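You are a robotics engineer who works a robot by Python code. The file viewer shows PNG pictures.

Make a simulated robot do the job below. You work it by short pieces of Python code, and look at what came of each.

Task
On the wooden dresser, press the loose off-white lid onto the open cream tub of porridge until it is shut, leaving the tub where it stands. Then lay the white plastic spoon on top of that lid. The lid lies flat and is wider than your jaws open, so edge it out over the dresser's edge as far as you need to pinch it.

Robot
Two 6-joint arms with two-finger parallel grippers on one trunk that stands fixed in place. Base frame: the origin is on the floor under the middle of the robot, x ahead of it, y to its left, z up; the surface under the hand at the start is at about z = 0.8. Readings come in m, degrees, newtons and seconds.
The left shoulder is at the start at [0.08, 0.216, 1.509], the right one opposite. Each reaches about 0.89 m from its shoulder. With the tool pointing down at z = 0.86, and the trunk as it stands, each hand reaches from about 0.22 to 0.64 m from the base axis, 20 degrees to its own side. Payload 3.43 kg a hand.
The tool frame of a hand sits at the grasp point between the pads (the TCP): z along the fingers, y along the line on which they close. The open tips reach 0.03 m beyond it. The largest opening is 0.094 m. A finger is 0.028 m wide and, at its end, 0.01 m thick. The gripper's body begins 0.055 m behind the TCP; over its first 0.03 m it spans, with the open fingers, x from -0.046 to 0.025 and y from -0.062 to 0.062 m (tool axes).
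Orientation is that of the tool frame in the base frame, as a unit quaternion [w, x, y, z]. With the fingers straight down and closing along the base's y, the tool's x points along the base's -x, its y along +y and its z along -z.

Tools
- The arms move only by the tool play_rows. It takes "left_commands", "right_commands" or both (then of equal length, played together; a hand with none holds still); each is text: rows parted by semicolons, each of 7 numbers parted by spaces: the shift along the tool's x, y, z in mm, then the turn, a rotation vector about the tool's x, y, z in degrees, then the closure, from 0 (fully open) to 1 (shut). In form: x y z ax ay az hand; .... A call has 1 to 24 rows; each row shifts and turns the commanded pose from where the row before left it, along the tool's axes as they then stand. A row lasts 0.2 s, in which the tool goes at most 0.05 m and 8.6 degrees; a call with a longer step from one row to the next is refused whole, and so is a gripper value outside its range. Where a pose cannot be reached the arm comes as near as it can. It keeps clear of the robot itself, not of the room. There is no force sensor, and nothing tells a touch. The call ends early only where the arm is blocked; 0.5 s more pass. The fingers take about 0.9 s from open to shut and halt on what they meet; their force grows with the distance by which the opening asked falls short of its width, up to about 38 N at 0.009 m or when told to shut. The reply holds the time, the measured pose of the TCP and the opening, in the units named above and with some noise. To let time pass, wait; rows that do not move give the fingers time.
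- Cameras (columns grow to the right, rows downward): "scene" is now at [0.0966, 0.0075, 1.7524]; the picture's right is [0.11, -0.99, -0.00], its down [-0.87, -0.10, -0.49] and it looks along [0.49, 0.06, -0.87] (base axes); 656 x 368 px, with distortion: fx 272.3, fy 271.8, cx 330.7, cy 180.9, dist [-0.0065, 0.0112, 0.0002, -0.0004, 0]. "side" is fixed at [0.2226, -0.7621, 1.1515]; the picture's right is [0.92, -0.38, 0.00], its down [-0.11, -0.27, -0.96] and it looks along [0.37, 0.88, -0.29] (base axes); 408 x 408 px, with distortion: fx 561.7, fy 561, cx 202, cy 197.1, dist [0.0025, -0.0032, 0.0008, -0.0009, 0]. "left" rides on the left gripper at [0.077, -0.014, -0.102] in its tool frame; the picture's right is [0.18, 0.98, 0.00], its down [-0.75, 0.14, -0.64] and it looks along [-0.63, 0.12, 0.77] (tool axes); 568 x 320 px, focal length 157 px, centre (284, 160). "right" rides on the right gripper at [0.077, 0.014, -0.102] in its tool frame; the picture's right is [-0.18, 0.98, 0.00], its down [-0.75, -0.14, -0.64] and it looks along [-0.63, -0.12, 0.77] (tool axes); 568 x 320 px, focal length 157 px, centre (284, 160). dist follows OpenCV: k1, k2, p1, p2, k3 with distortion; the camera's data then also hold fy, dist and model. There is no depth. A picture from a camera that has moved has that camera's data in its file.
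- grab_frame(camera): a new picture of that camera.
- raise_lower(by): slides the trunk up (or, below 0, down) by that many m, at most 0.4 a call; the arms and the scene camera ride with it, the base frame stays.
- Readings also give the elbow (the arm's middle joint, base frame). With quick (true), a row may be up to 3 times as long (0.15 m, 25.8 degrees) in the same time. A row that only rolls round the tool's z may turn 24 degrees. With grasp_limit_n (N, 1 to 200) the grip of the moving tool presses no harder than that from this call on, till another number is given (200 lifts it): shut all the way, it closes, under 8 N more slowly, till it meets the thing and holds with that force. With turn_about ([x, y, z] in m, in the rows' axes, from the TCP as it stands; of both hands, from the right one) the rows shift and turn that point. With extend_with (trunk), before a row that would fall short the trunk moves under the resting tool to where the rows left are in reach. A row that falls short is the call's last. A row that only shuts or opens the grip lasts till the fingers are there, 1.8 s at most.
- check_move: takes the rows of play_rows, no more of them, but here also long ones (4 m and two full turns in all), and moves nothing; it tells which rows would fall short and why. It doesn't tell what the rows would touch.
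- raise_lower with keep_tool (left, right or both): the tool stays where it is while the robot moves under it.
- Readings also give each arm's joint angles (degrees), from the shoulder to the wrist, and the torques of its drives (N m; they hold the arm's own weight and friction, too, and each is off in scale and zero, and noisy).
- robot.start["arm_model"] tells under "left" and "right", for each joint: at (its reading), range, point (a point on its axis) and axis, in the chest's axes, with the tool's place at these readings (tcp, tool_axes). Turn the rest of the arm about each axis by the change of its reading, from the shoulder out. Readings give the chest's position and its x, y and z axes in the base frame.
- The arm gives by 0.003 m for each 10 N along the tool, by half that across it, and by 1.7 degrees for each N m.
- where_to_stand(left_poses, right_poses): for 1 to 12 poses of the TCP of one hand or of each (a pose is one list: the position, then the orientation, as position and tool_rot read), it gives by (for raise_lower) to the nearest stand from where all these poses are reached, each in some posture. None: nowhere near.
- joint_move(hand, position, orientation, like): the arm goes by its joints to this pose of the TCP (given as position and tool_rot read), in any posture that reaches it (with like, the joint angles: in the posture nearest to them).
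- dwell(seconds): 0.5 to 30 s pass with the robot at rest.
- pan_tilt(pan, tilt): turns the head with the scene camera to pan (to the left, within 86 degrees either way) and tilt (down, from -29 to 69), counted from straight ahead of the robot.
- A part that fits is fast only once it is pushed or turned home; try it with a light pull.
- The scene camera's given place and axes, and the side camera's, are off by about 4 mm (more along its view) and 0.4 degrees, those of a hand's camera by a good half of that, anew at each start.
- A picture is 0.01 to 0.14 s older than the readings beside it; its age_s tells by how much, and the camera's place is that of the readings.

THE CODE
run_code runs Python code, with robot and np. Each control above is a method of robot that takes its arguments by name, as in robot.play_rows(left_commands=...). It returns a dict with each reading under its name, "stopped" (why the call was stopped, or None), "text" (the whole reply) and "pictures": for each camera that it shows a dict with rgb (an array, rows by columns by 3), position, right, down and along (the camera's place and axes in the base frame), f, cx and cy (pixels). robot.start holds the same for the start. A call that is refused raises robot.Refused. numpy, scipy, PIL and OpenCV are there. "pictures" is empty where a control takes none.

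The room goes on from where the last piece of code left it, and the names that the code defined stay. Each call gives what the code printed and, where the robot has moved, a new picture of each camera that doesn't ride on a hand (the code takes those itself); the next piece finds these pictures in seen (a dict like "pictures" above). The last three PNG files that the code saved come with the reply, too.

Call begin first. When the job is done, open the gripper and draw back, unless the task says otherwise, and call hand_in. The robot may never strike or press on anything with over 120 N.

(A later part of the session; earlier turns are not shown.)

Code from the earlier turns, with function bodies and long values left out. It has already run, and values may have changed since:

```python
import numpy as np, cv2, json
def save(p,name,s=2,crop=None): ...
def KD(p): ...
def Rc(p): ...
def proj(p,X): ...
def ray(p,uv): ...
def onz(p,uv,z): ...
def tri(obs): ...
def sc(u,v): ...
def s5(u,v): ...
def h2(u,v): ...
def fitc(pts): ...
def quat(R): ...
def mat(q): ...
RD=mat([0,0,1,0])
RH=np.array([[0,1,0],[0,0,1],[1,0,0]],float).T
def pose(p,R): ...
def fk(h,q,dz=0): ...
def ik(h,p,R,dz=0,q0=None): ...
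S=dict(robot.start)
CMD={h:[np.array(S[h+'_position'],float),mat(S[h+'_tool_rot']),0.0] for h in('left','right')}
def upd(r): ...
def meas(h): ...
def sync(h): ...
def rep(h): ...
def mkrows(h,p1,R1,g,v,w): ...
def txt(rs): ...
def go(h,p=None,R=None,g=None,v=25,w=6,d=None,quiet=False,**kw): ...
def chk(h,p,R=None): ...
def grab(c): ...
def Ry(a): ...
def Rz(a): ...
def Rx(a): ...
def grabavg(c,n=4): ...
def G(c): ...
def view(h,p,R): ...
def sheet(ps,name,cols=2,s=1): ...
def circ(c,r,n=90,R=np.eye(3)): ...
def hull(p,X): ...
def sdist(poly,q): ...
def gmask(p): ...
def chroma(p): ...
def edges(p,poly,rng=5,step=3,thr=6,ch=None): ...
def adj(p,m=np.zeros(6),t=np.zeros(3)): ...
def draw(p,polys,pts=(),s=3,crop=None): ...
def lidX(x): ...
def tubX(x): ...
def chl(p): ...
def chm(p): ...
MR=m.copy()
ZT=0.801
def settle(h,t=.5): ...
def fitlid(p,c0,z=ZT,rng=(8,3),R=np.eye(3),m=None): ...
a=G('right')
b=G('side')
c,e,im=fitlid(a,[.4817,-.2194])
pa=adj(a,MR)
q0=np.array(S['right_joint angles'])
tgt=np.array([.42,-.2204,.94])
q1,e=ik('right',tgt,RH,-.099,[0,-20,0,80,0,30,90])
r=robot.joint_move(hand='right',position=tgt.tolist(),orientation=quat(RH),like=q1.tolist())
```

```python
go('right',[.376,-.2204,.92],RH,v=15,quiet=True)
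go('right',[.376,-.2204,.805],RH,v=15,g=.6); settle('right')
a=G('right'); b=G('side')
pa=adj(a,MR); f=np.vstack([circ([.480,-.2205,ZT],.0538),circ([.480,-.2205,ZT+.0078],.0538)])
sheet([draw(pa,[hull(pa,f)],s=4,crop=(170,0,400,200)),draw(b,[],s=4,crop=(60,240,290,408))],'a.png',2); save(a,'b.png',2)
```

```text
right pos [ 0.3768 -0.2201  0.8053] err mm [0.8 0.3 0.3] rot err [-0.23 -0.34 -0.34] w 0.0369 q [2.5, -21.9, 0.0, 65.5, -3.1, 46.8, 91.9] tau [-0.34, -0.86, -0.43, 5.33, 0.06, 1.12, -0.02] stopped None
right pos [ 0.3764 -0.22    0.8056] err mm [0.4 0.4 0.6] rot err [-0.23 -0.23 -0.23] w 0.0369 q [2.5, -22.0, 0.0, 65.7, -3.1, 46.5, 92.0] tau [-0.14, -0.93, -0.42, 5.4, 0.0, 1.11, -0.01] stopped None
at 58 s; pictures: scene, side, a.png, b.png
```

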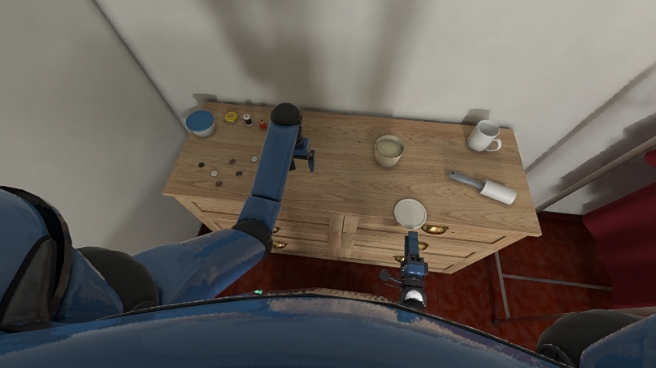

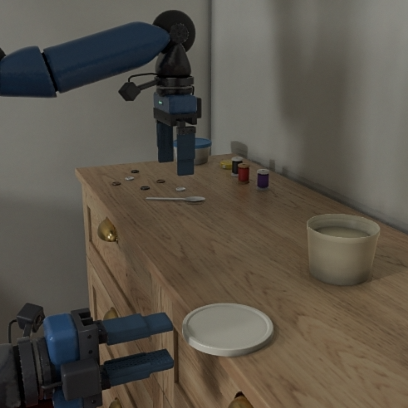

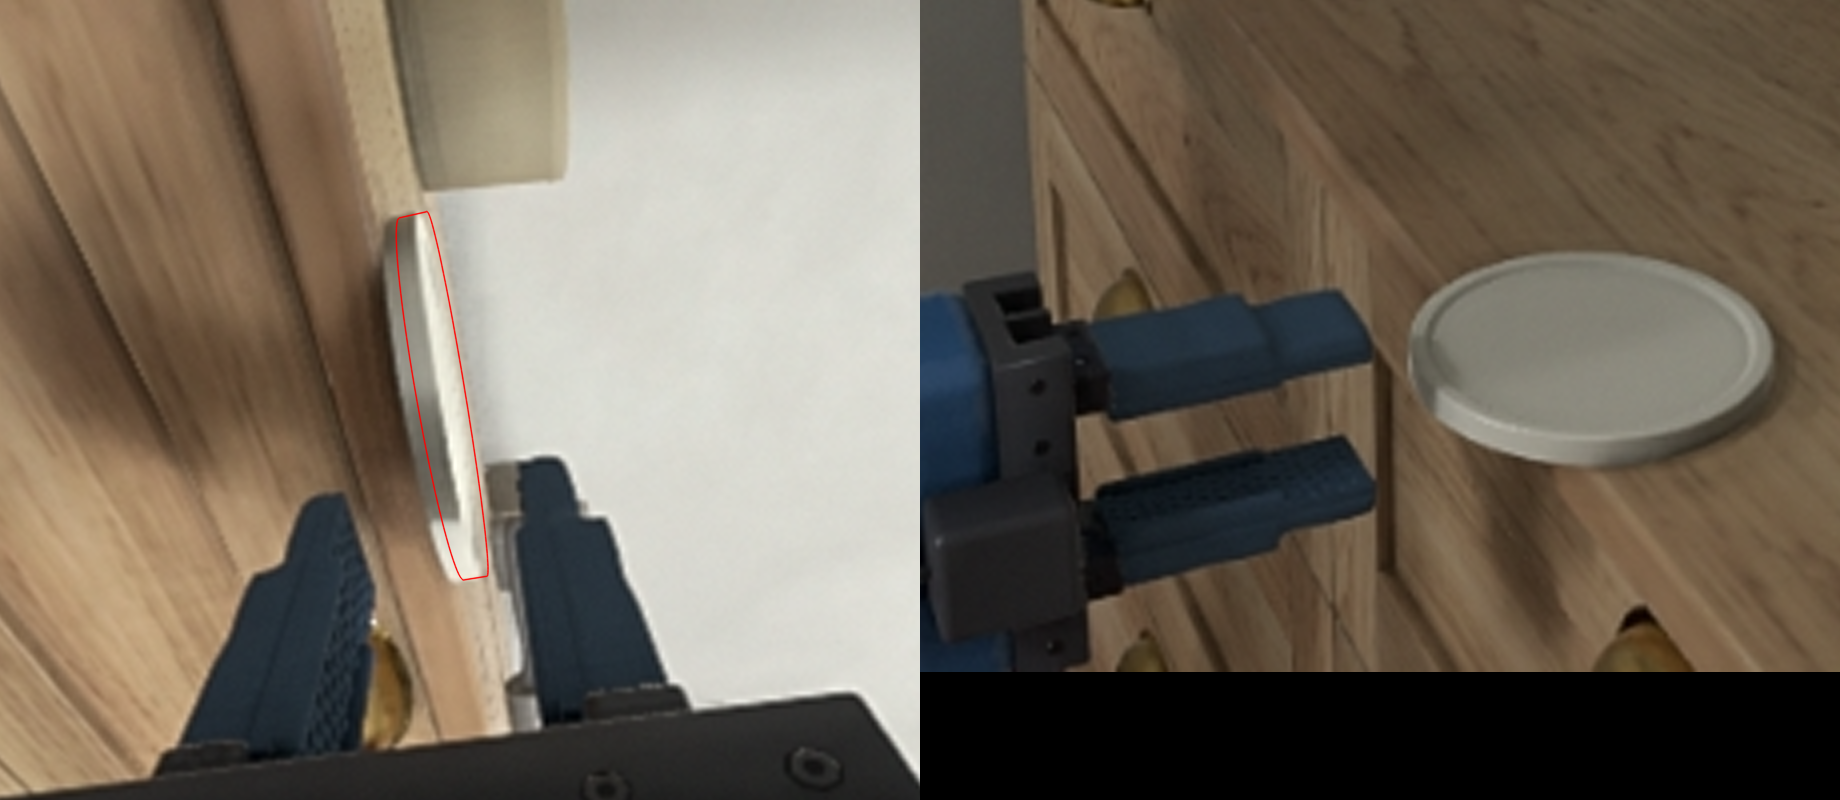

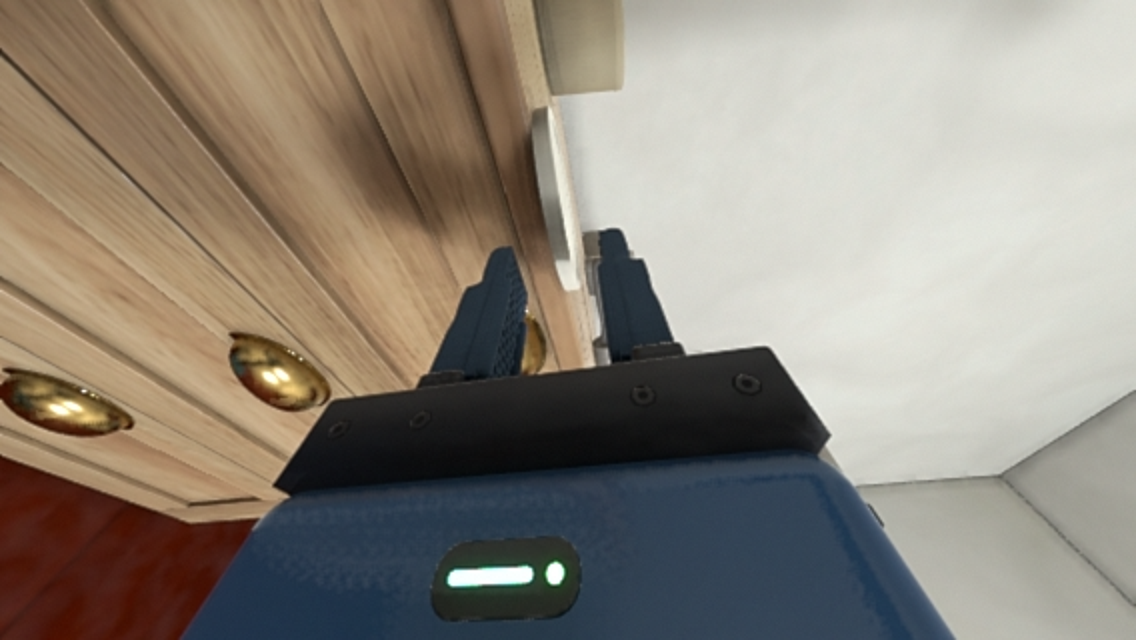

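```python
go('right',[.410,-.2204,.804],RH,v=6); settle('right')
a=G('right'); b=G('side')
def fingers(p,h,w=None):
    w=S[h+'_gripper_width'] if w is None else w; P0,R=p[h+'_p'],p[h+'_R']; out=[]
    for s in(-1,1):
        out.append(P0+np.array([[-.014,s*w/2,0],[-.014,s*w/2,.03],[.014,s*w/2,.03],[.014,s*w/2,0]])@R.T)
    return out
pa=adj(a,MR); f=np.vstack([circ([.480,-.2205,.7995],.0538),circ([.480,-.2205,.8085],.0538)])
sheet([draw(pa,[hull(pa,f)]+[proj(pa,k) for k in fingers(a,'right')],s=5,crop=(200,20,380,190)),draw(b,[],s=6,crop=(130,270,290,408))],'a.png',2)
```

```text
right pos [ 0.4102 -0.2209  0.8029] err mm [ 0.2 -0.5 -1.1] rot err [-0.23 -0.11 -0.34] w 0.0369 q [1.7, -17.6, 0.0, 62.9, -2.1, 45.0, 91.3] tau [0.17, 1.48, -0.38, 5.51, -0.05, 1.07, 0.01] stopped None
right pos [ 0.4102 -0.2208  0.803 ] err mm [ 0.2 -0.4 -1. ] rot err [-0.23 -0.23 -0.23] w 0.0369 q [1.7, -17.6, 0.0, 62.9, -2.1, 44.9, 91.3] tau [-0.22, 0.82, -0.42, 5.37, 0.04, 1.17, -0.01] stopped None
at 60 s; pictures: scene, side, a.png
```

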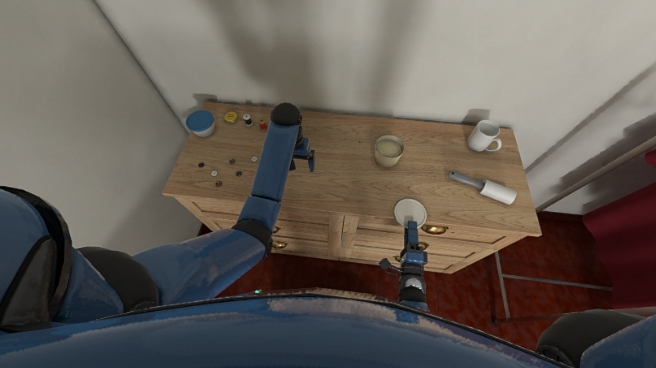

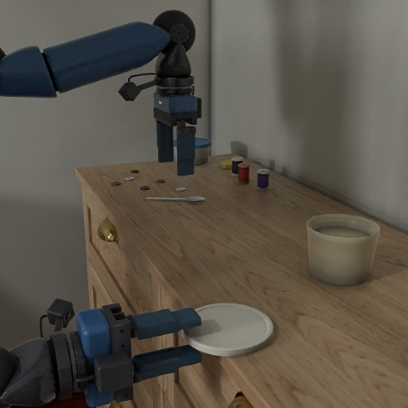

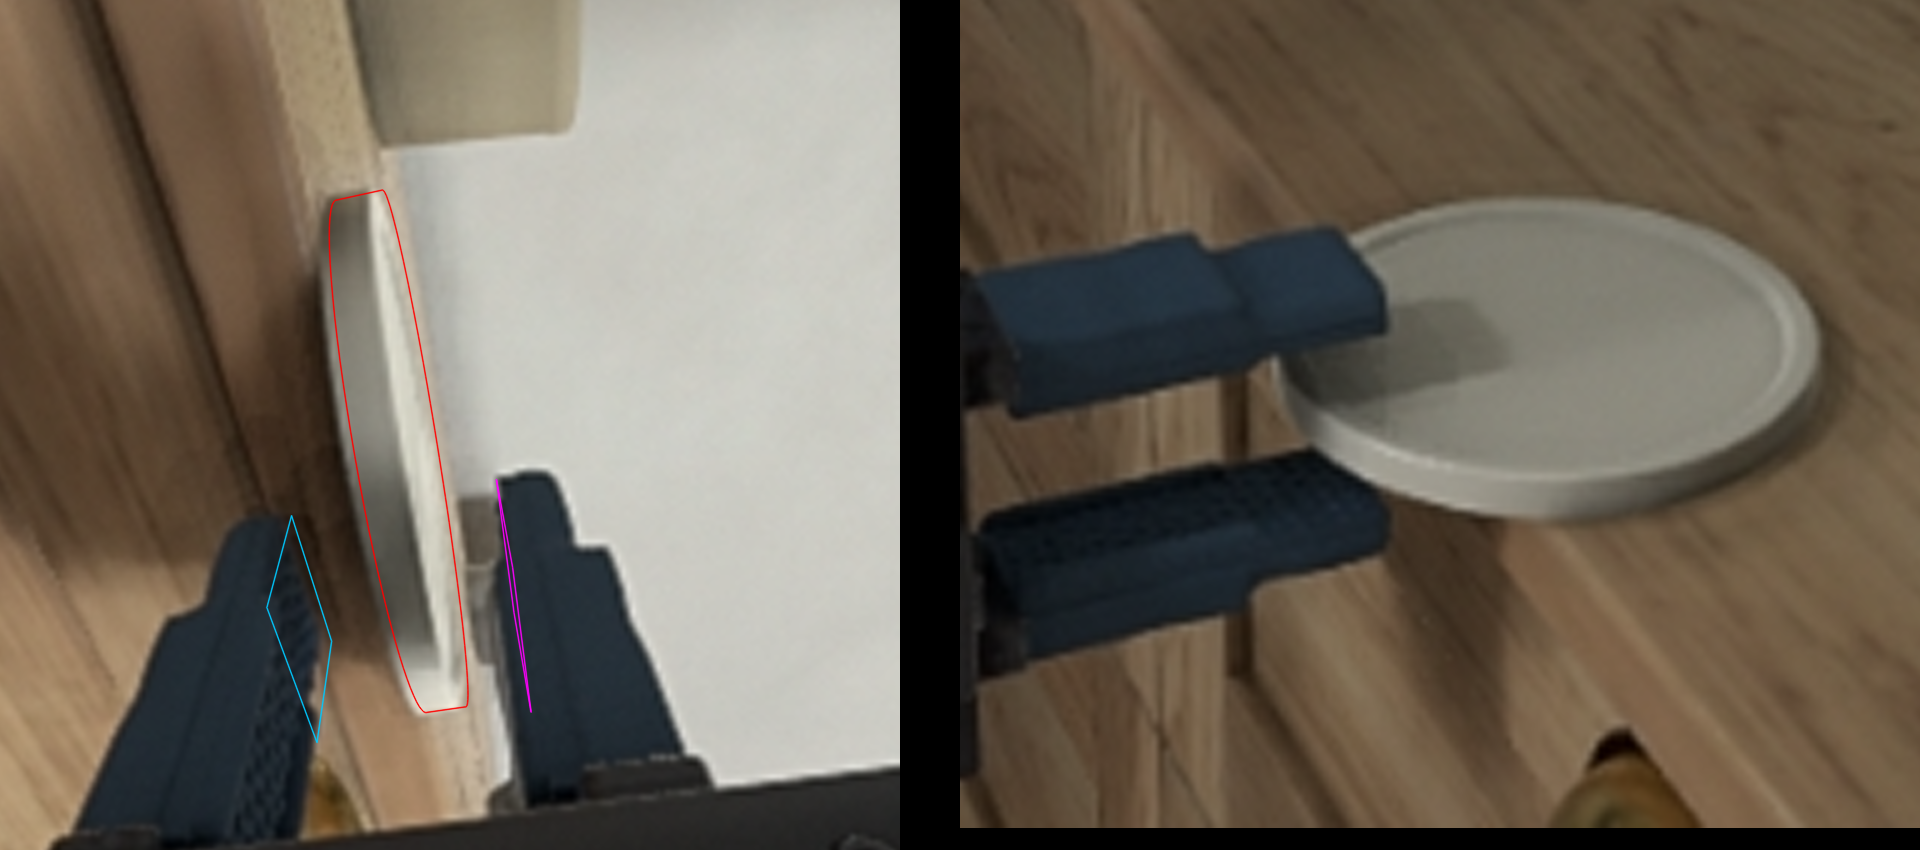

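```python
go('right',[.410,-.2204,.8048],RH,g=.8,v=6)
go('right',g=1.0,grasp_limit_n=20); settle('right',1.0)
a0=G('right')
go('right',d=[0,0,.025],v=4); settle('right')
a=G('right'); b=G('side')
sheet([draw(a0,[],s=4,crop=(220,20,360,190)),draw(a,[],s=4,crop=(220,20,360,190)),draw(b,[],s=4,crop=(130,250,290,408))],'a.png',3)
```

```text
right pos [ 0.4109 -0.2209  0.8046] err mm [ 0.9 -0.5 -0.2] rot err [-0.23 -0.23 -0.23] w 0.0188 q [1.7, -17.7, 0.0, 63.2, -2.1, 44.7, 91.3] tau [-0.09, 0.95, -0.43, 5.26, 0.01, 1.18, -0.02] stopped None
right pos [ 0.4106 -0.221   0.8047] err mm [ 0.6 -0.6 -0.1] rot err [-0.23 -0.34 -0.34] w 0.0089 q [1.8, -17.7, 0.0, 63.2, -2.2, 44.9, 91.4] tau [-0.4, 1.51, -0.41, 4.81, 0.06, 1.07, -0.03] stopped None
right pos [ 0.4107 -0.221   0.8047] err mm [ 0.7 -0.6 -0.1] rot err [-0.23 -0.23 -0.23] w 0.0089 q [1.8, -17.7, 0.0, 63.1, -2.1, 44.9, 91.4] tau [-0.14, 0.8, -0.47, 5.13, -0.01, 0.99, -0.04] stopped None
right pos [ 0.4098 -0.219   0.8298] err mm [-0.2  1.4  0. ] rot err [-0.23 -0.23 -0.23] w 0.0089 q [1.5, -21.4, 0.0, 72.2, -2.1, 39.4, 91.4] tau [-0.39, 0.2, -0.36, 5.77, 0.1, 1.21, -0.04] stopped None
right pos [ 0.4097 -0.2191  0.8297] err mm [-0.3  1.3 -0.1] rot err [-0.23 -0.23 -0.23] w 0.0089 q [1.6, -21.4, 0.0, 72.2, -2.1, 39.5, 91.4] tau [0.02, 0.88, -0.4, 5.86, 0.02, 1.21, 0.0] stopped None
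at 65 s; pictures: scene, side, a.png
```

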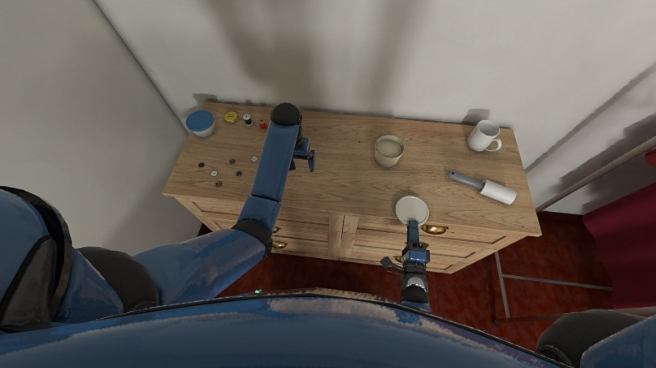

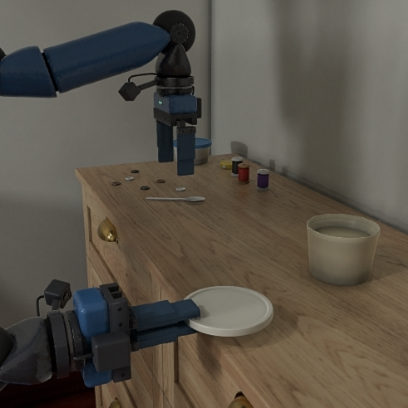

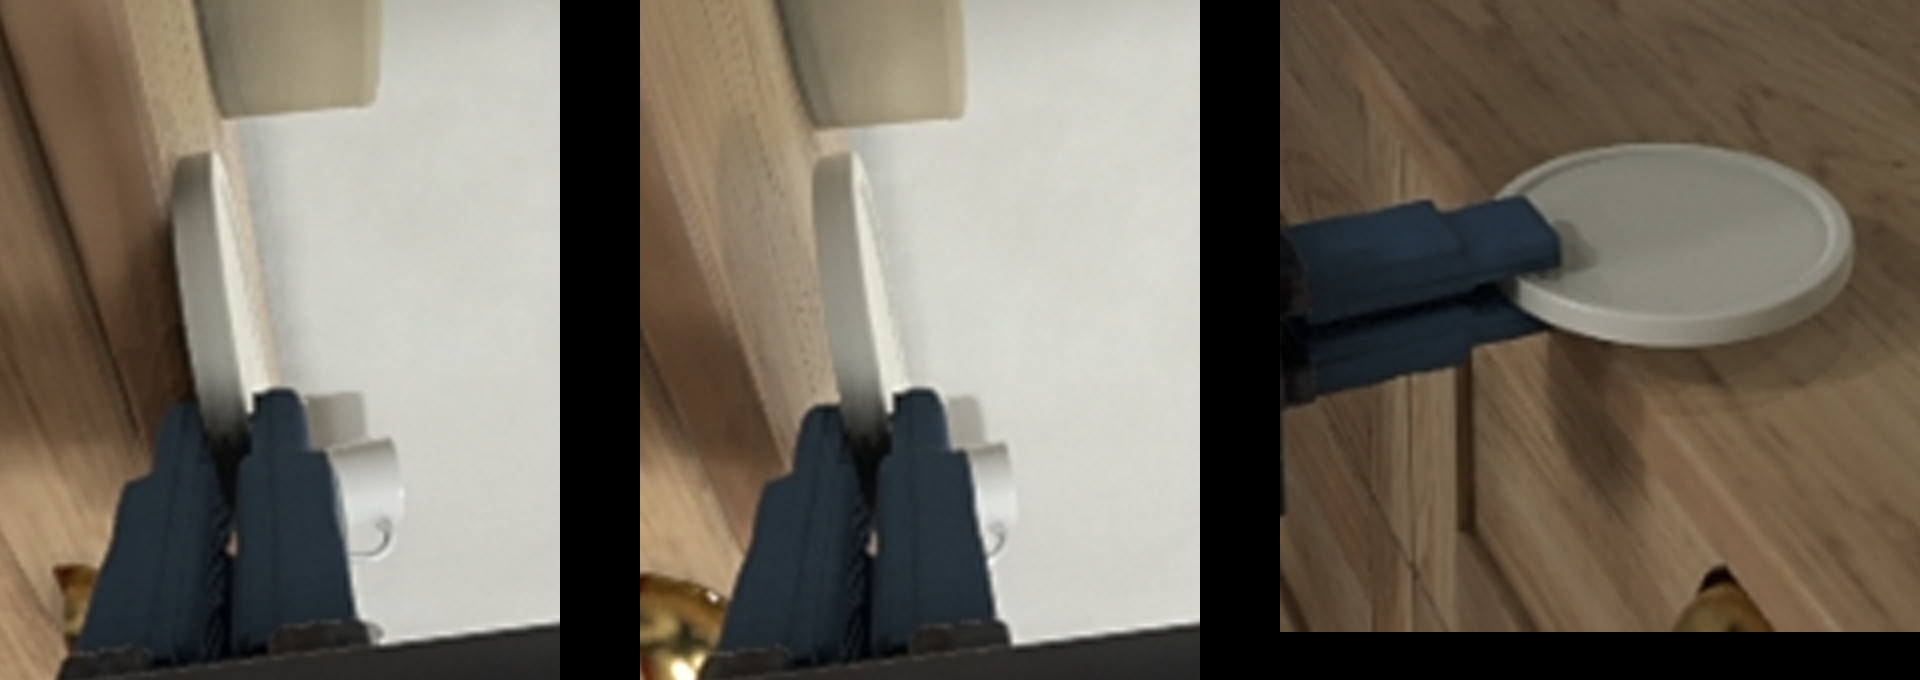

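```python
go('right',[.42,-.2204,.93],RH,v=12,quiet=True)
go('right',[.46,-.2204,.93],Rx(-60)@RH,v=12,w=6); settle('right')
b=G('side'); save(b,'a.png',6,(170,150,340,310))
```

```text
right pos [ 0.462  -0.2193  0.929 ] err mm [ 2.   1.1 -1. ] rot err [ 0.08  0.06 -0.23] w 0.0089 q [1.2, -24.0, 0.0, 95.8, -3.3, 18.2, 33.2] tau [-0.41, 1.7, -0.36, 7.23, 0.07, 1.26, -0.04] stopped None
right pos [ 0.4621 -0.2193  0.9291] err mm [ 2.1  1.1 -0.9] rot err [ 0.16  0.08 -0.31] w 0.0089 q [1.2, -24.0, 0.0, 95.8, -3.3, 18.2, 33.3] tau [-0.18, 0.97, -0.45, 7.5, 0.02, 1.18, 0.01] stopped None
at 70 s; pictures: scene, side, a.png
```

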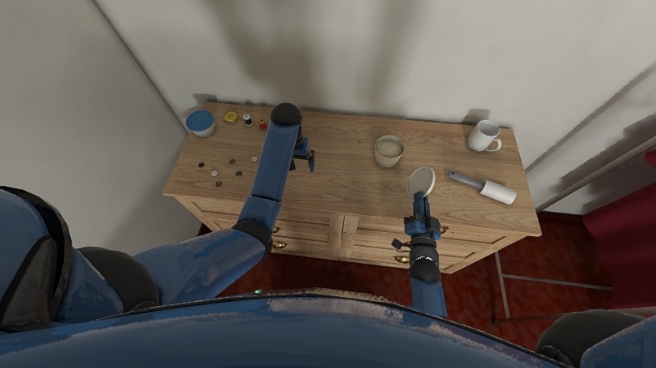

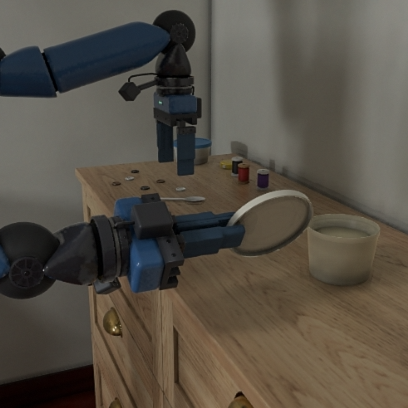

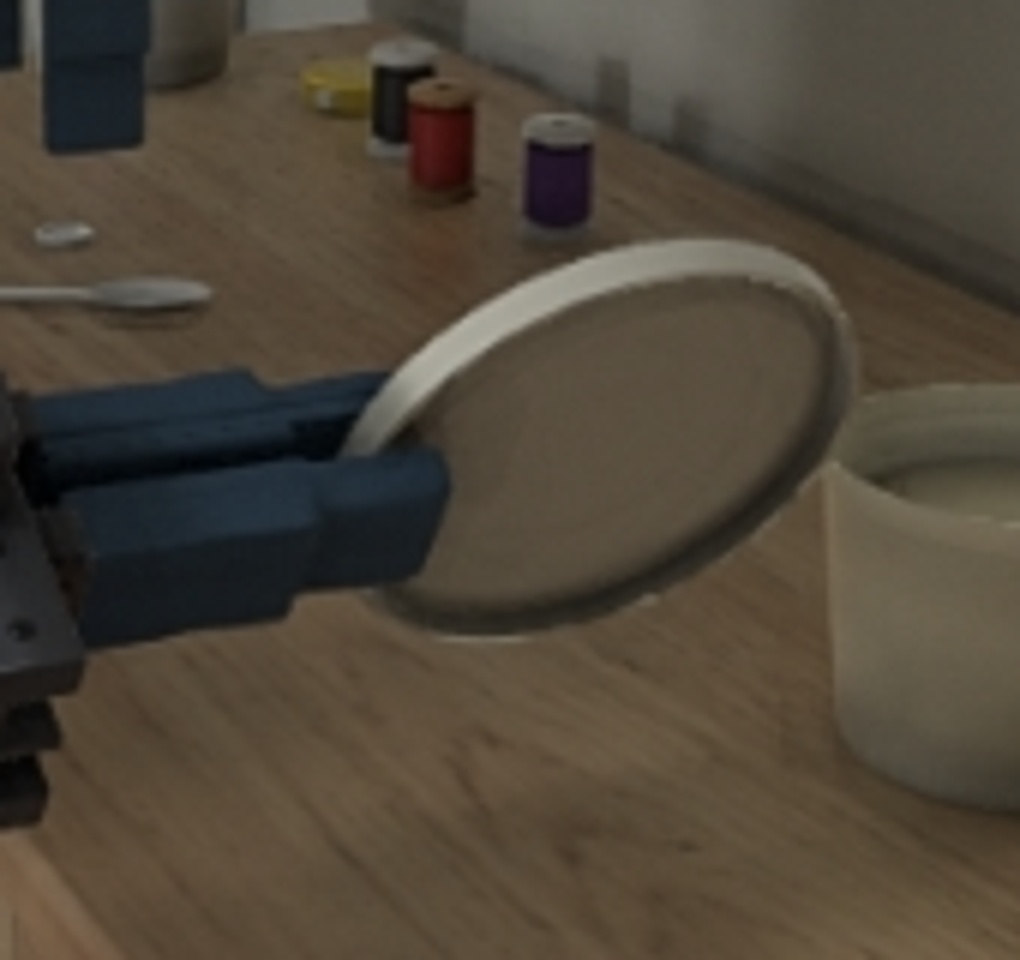

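```python
go('right',[.48,-.2204,.915],RH,v=12,w=6,quiet=True)
chk('right',[.613,-.137,.90]); 
go('right',[.613,-.137,.902],RH,v=12); settle('right')
a=G('right'); b=G('side'); c=G('scene')
TUB=np.array([.6995,-.1369,.875])
def tubP(t=None):
    t=TUB if t is None else t
    return np.vstack([circ(t,.0513),circ([t[0],t[1],t[2]-.0737],.0428)])
def lidP(c,R=np.eye(3)):
    return np.vstack([circ(c-R[:,2]*.0045,.0538,R=R),circ(c+R[:,2]*.0035,.0538,R=R)])
lc=a['right_p']+a['right_R']@[0,0,.0695]; print(lc)
pa=adj(a,MR)
sheet([draw(pa,[hull(pa,tubP()),hull(pa,lidP(lc))],s=4,crop=(140,0,360,190)),draw(b,[hull(b,tubP()),hull(b,lidP(lc))],s=6,crop=(260,170,400,297))],'a.png',2)
```

```text
every row is in reach
right pos [ 0.6116 -0.1378  0.9022] err mm [-1.4 -0.8  0.2] rot err [ 0.17 -0.06 -0.17] w 0.0089 q [-13.5, 2.4, 0.0, 67.0, 34.3, 24.6, 58.2] tau [0.35, 9.23, -0.49, 7.34, -0.22, 0.92, -0.05] stopped None
right pos [ 0.6117 -0.1374  0.9033] err mm [-1.3 -0.4  1.3] rot err [ 0.11  0.   -0.11] w 0.0089 q [-13.5, 2.2, 0.0, 67.3, 34.5, 24.5, 58.1] tau [-0.11, 9.4, -0.48, 7.19, -0.3, 0.99, 0.0] stopped None
[ 0.6812 -0.1375  0.9033]
at 77 s; pictures: scene, side, a.png
```

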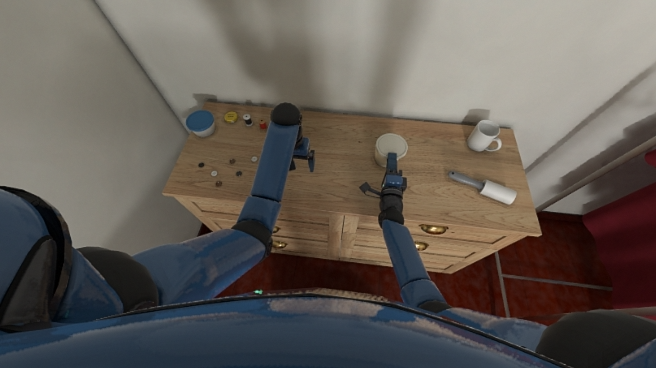

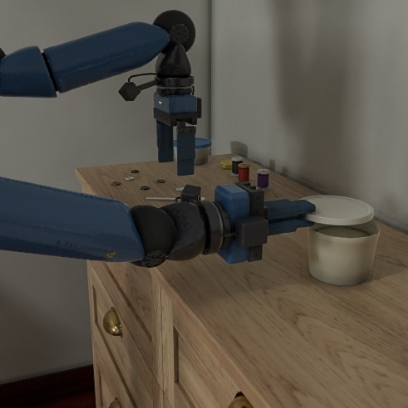

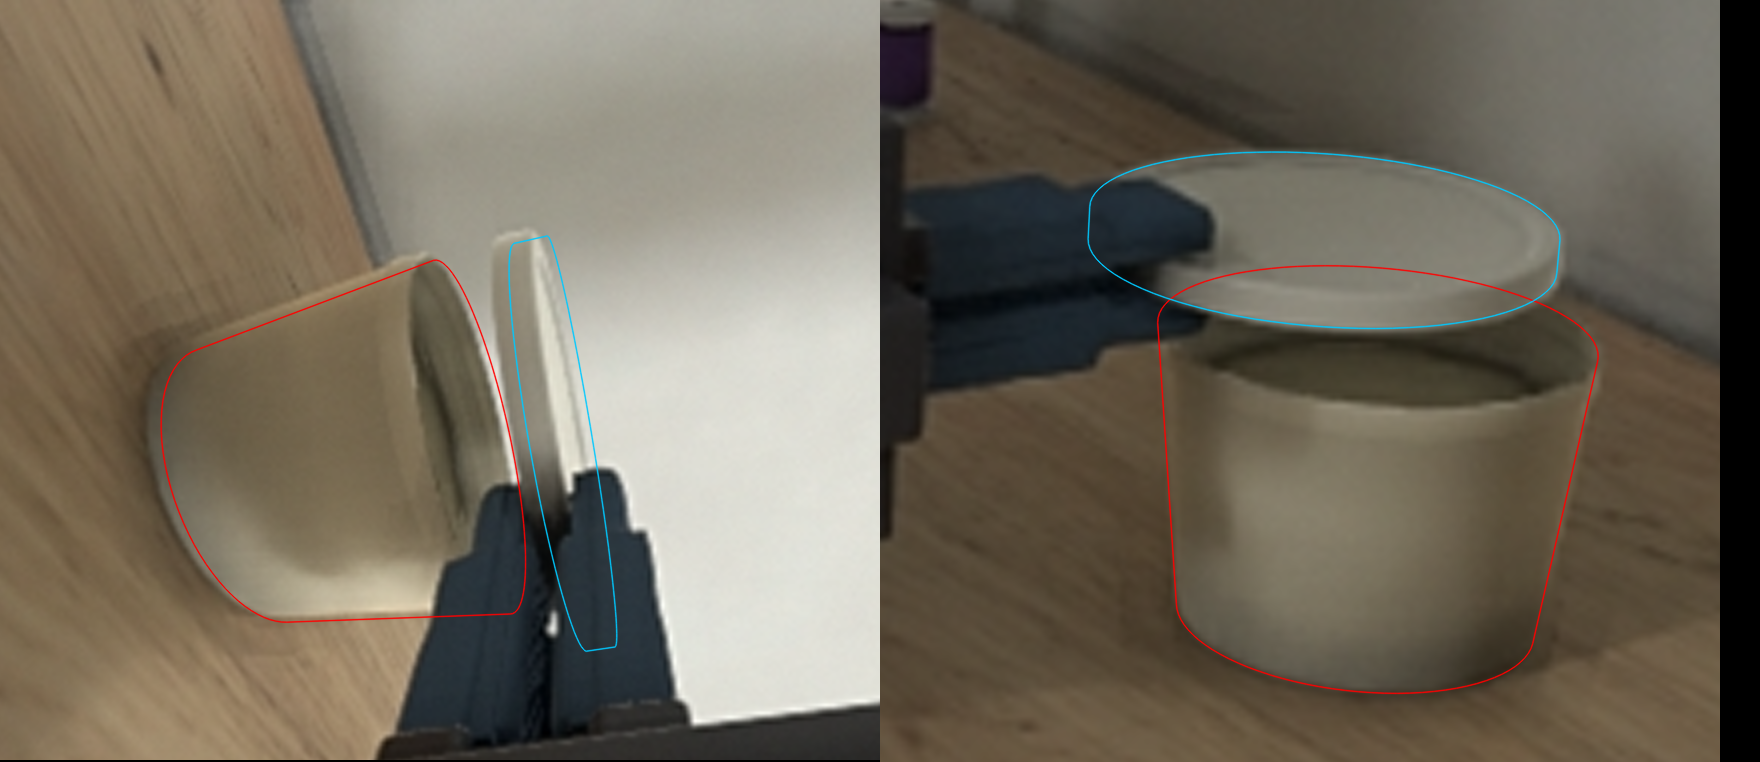

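```python
go('right',[.6135,-.137,.8815],RH,v=4); settle('right')
a=G('right'); b=G('side')
lc=a['right_p']+a['right_R']@[0,0,.0695]; print(lc)
pa=adj(a,MR)
sheet([draw(pa,[],s=5,crop=(160,20,340,190)),draw(b,[],s=7,crop=(270,185,400,297))],'a.png',2)
```

```text
right pos [ 0.6139 -0.1379  0.8811] err mm [ 0.4 -0.9 -0.4] rot err [ 0.11  0.   -0.11] w 0.0089 q [-13.4, 4.7, 0.0, 60.0, 29.2, 28.5, 63.9] tau [-0.34, 10.61, -0.53, 7.1, -0.23, 1.09, 0.0] stopped None
right pos [ 0.614  -0.1379  0.8815] err mm [ 0.5 -0.9  0. ] rot err [ 0.11  0.   -0.11] w 0.0089 q [-13.4, 4.7, 0.0, 60.0, 29.3, 28.5, 63.9] tau [-0.14, 9.7, -0.59, 6.99, -0.25, 1.03, -0.03] stopped None
[ 0.6835 -0.138   0.8815]
at 79 s; pictures: scene, side, a.png
```

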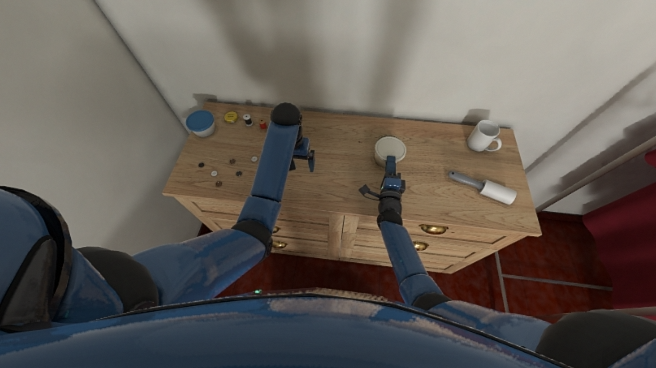

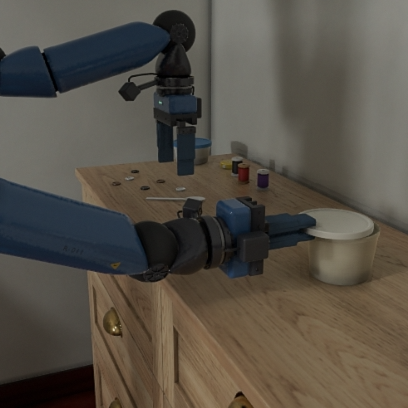

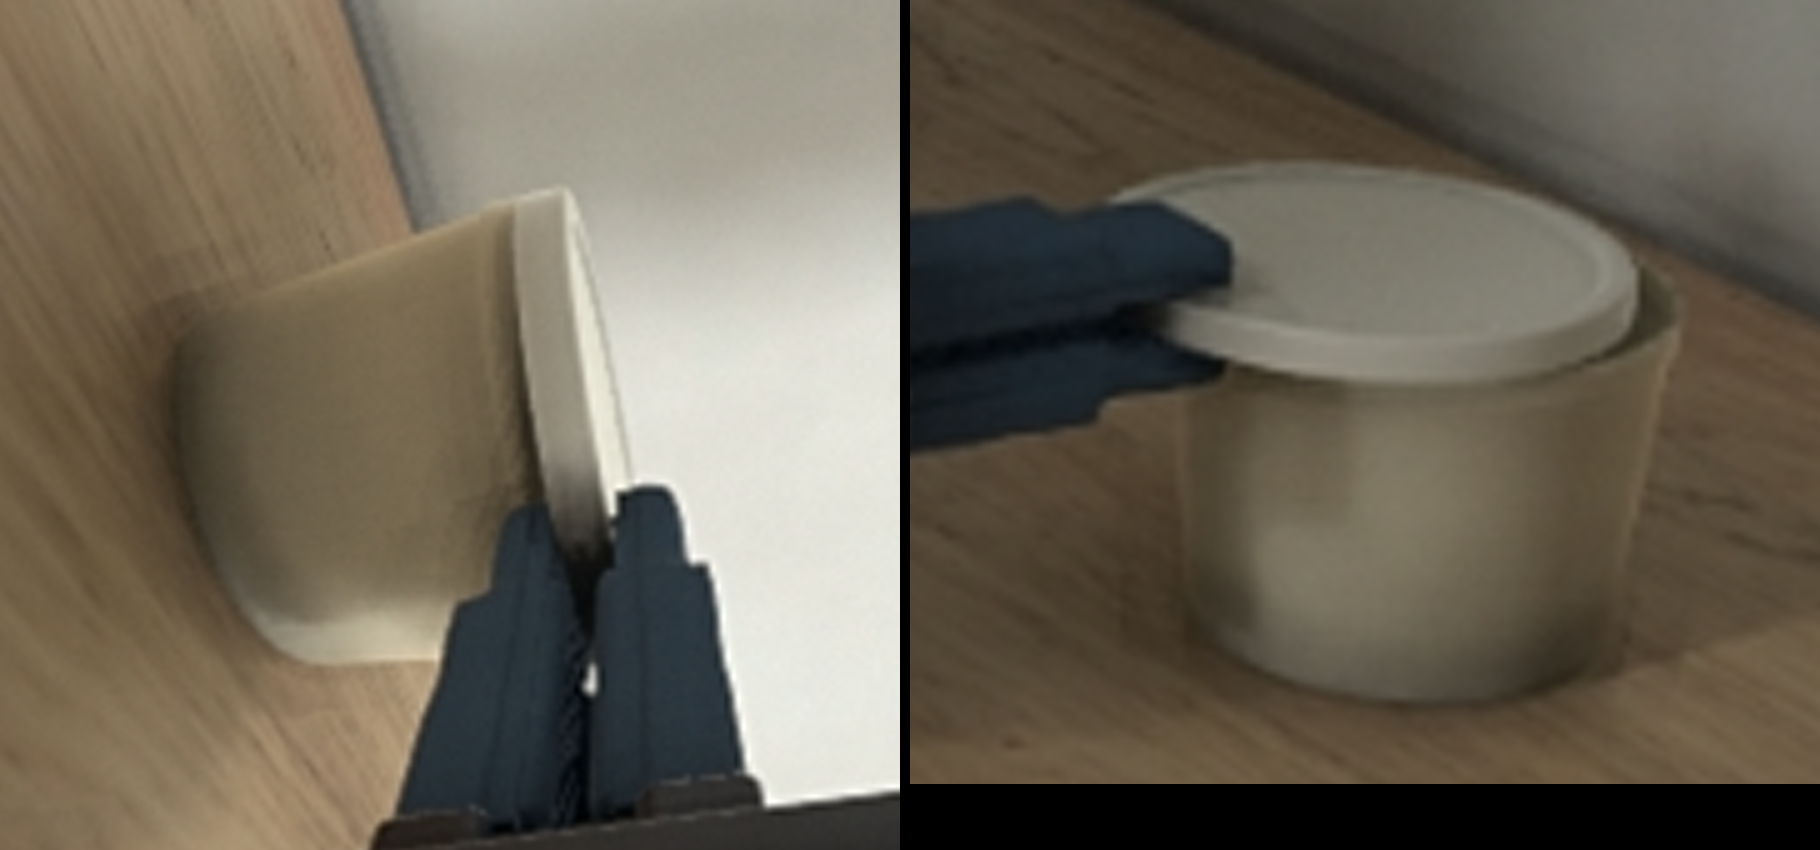

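```python
r=robot.play_rows(right_commands='; '.join('0 0 0 0 0 0 %.3f'%g for g in (.87,.87,.83,.83,.79,.79,.74,.68,.6,.6))); upd(r); CMD['right'][2]=.6; settle('right')
a=G('right'); b=G('side')
sheet([draw(a,[],s=5,crop=(160,20,340,190)),draw(b,[],s=7,crop=(270,185,400,297))],'a.png',2)
```

```text
right pos [ 0.6136 -0.1369  0.8819] err mm [0.1 0.1 0.4] rot err [ 0.11  0.   -0.11] w 0.0376 q [-13.4, 4.7, 0.0, 60.2, 29.4, 28.3, 63.7] tau [-0.08, 10.22, -0.44, 6.93, -0.24, 1.05, -0.01] stopped None
at 81 s; pictures: scene, side, a.png
```

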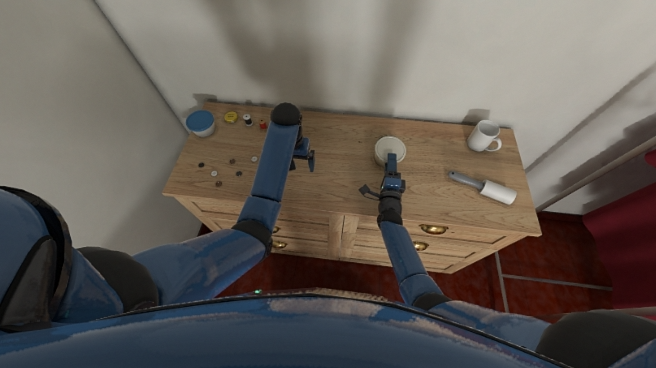

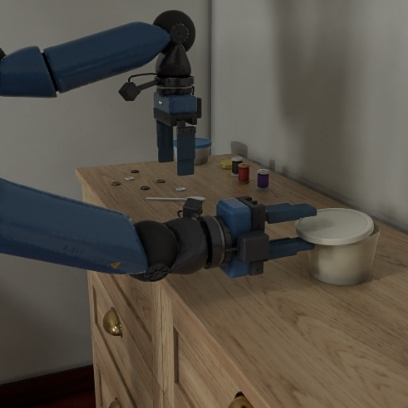

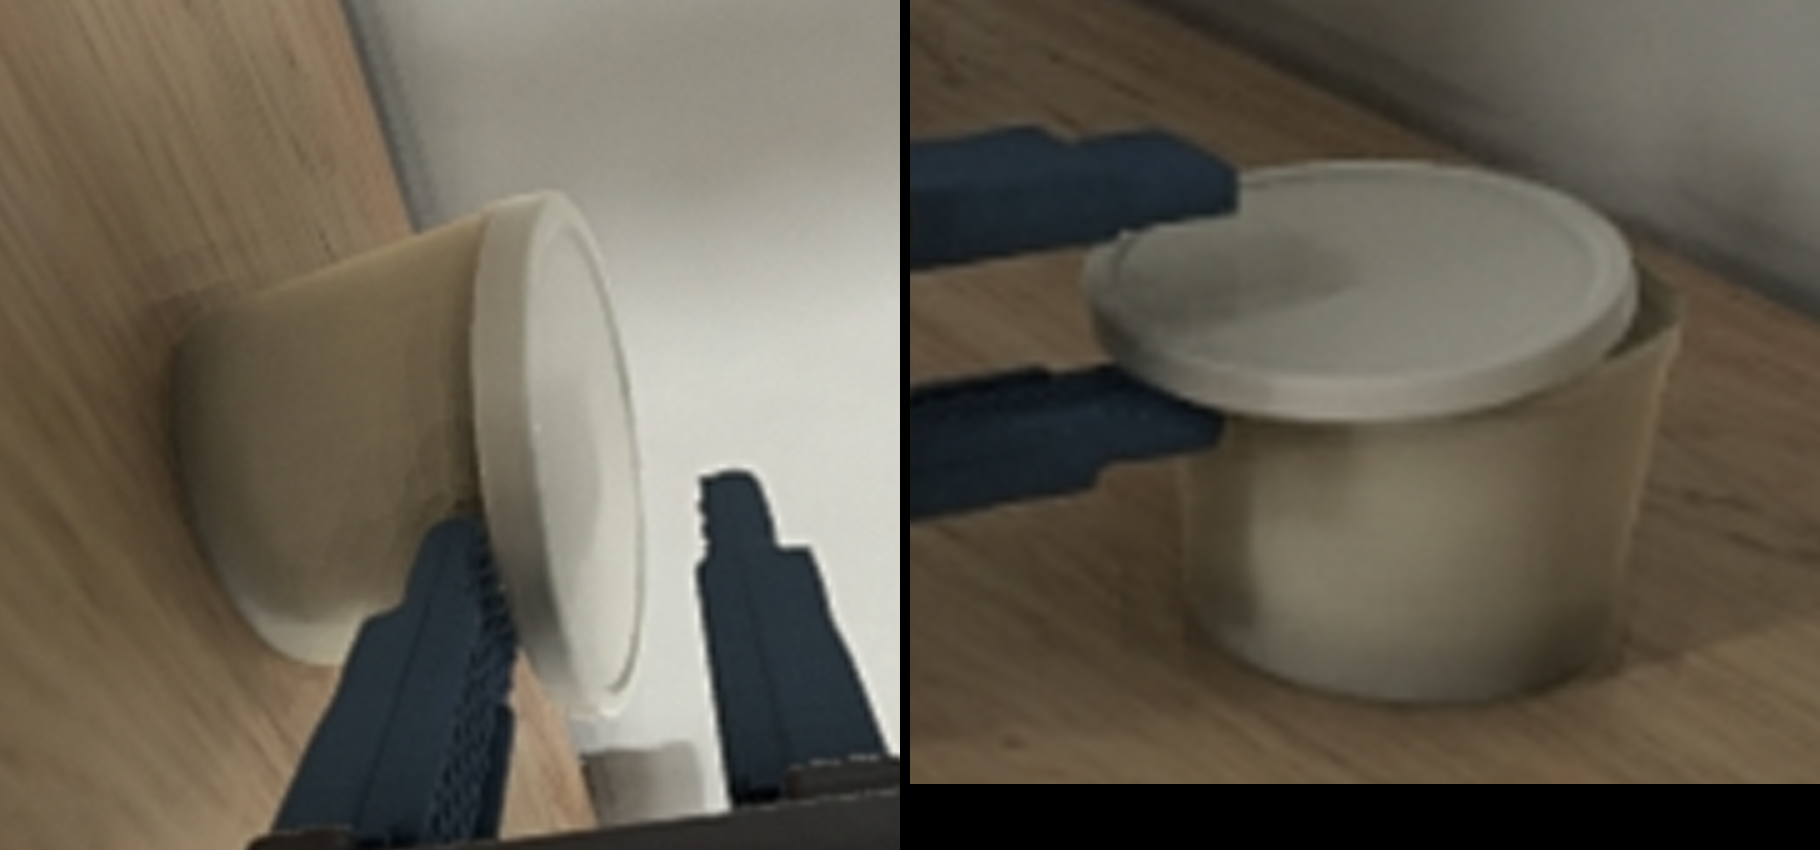

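```python
r=robot.play_rows(right_commands='; '.join('0 0 0 0 0 0 %.3f'%g for g in (.55,.5,.45,.45))); upd(r); CMD['right'][2]=.45; settle('right')
b1=G('side')
d=np.abs(b1['rgb']-b['rgb']).mean(2); print('diff lid area',d[208:246,322:380].mean(), 'bg',d[290:330,322:380].mean())
a=G('right')
sheet([draw(a,[],s=5,crop=(160,20,340,190)),draw(b1,[],s=7,crop=(270,185,400,297))],'a.png',2)
```

```text
right pos [ 0.6156 -0.1371  0.8817] err mm [ 2.1 -0.1  0.2] rot err [ 0.    0.11 -0.11] w 0.0516 q [-13.4, 4.8, 0.0, 60.0, 29.4, 28.3, 63.8] tau [-0.07, 10.07, -0.53, 6.86, -0.26, 1.08, -0.02] stopped None
diff lid area 1.3083787053841502 bg 0.8086206896551724
at 83 s; pictures: scene, side, a.png
```

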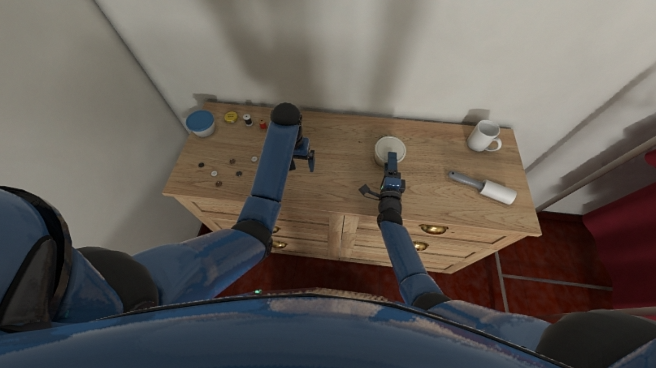

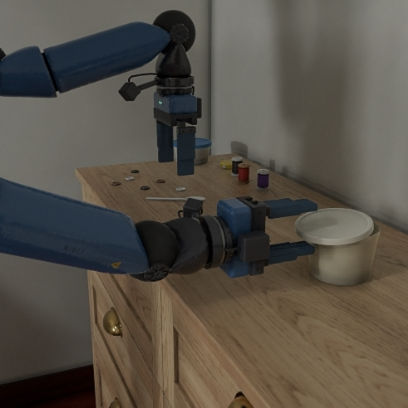

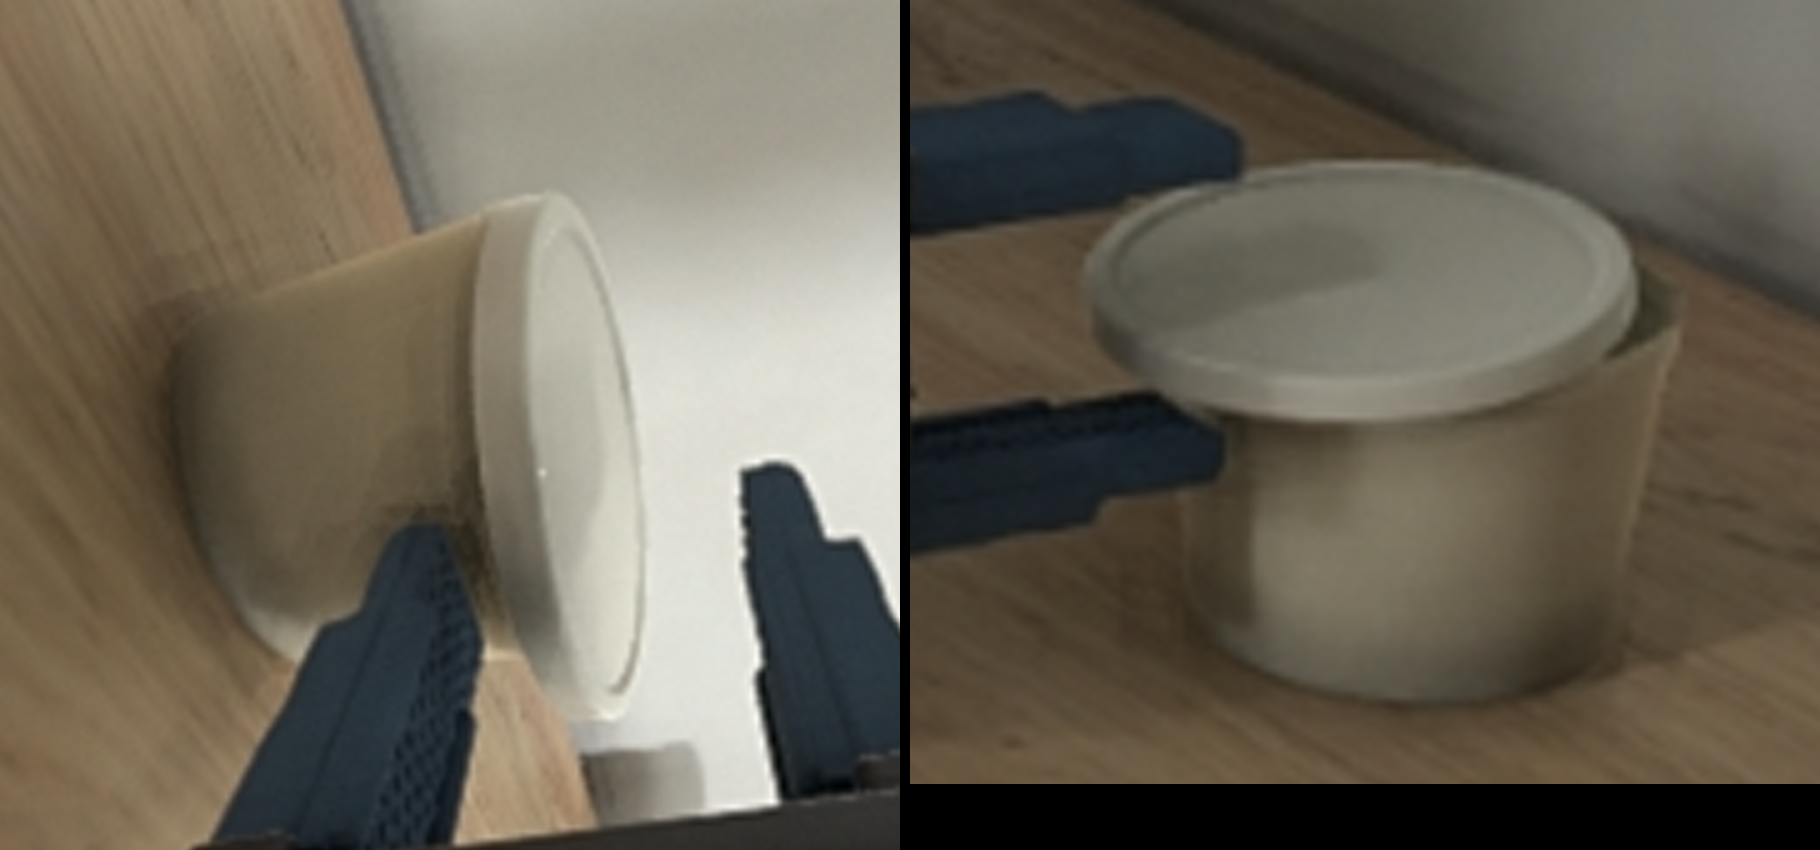

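```python
go('right',[.58,-.137,.880],RH,v=6,quiet=True)
go('right',g=1.0,quiet=True)
go('right',[.585,-.137,.874],RH,v=4); 
sync('left'); CMD['left'][1]=RD
RL=Rz(-60)@Ry(-25)@RD
print(ik('left',np.array([.665,-.04,.95]),RL,-.099)); chk('left',[.665,-.04,.95],RL)
go('left',[.665,-.04,.95],RL,v=20,w=6); settle('left')
ML=np.zeros(6)
a=G('right'); b=G('side'); l=G('left')
sheet([draw(a,[],s=5,crop=(160,20,340,190)),draw(b,[],s=7,crop=(270,185,400,297))],'a.png',2); save(l,'b.png',2)
```

```text
right pos [ 0.5844 -0.1383  0.8762] err mm [-0.6 -1.3  2.2] rot err [ 0.11  0.11 -0.  ] w 0.0 q [-14.7, 0.4, 0.0, 63.9, 31.5, 29.3, 62.1] tau [0.05, 8.47, -0.41, 6.8, -0.26, 1.0, 0.0] stopped None
(array([-18.4,  37.7,   0. ,  57.2,  16.8, -76.3, -42.9]), 0.0)
every row is in reach
left pos [ 0.6666 -0.0413  0.9487] err mm [ 1.6 -1.3 -1.3] rot err [-0.09  0.12  0.21] w 0.0938 q [-18.5, 38.3, 0.0, 56.0, 16.9, -75.7, -42.9] tau [0.45, 21.08, -0.49, 7.85, 0.15, 0.19, 0.21] stopped None
left pos [ 0.6665 -0.0409  0.9489] err mm [ 1.5 -0.9 -1.1] rot err [-0.08  0.15  0.27] w 0.0938 q [-18.5, 38.2, 0.0, 56.1, 16.9, -75.7, -42.8] tau [0.99, 20.86, -0.53, 8.14, 0.14, 0.13, 0.2] stopped None
at 91 s; pictures: scene, side, a.png, b.png
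```

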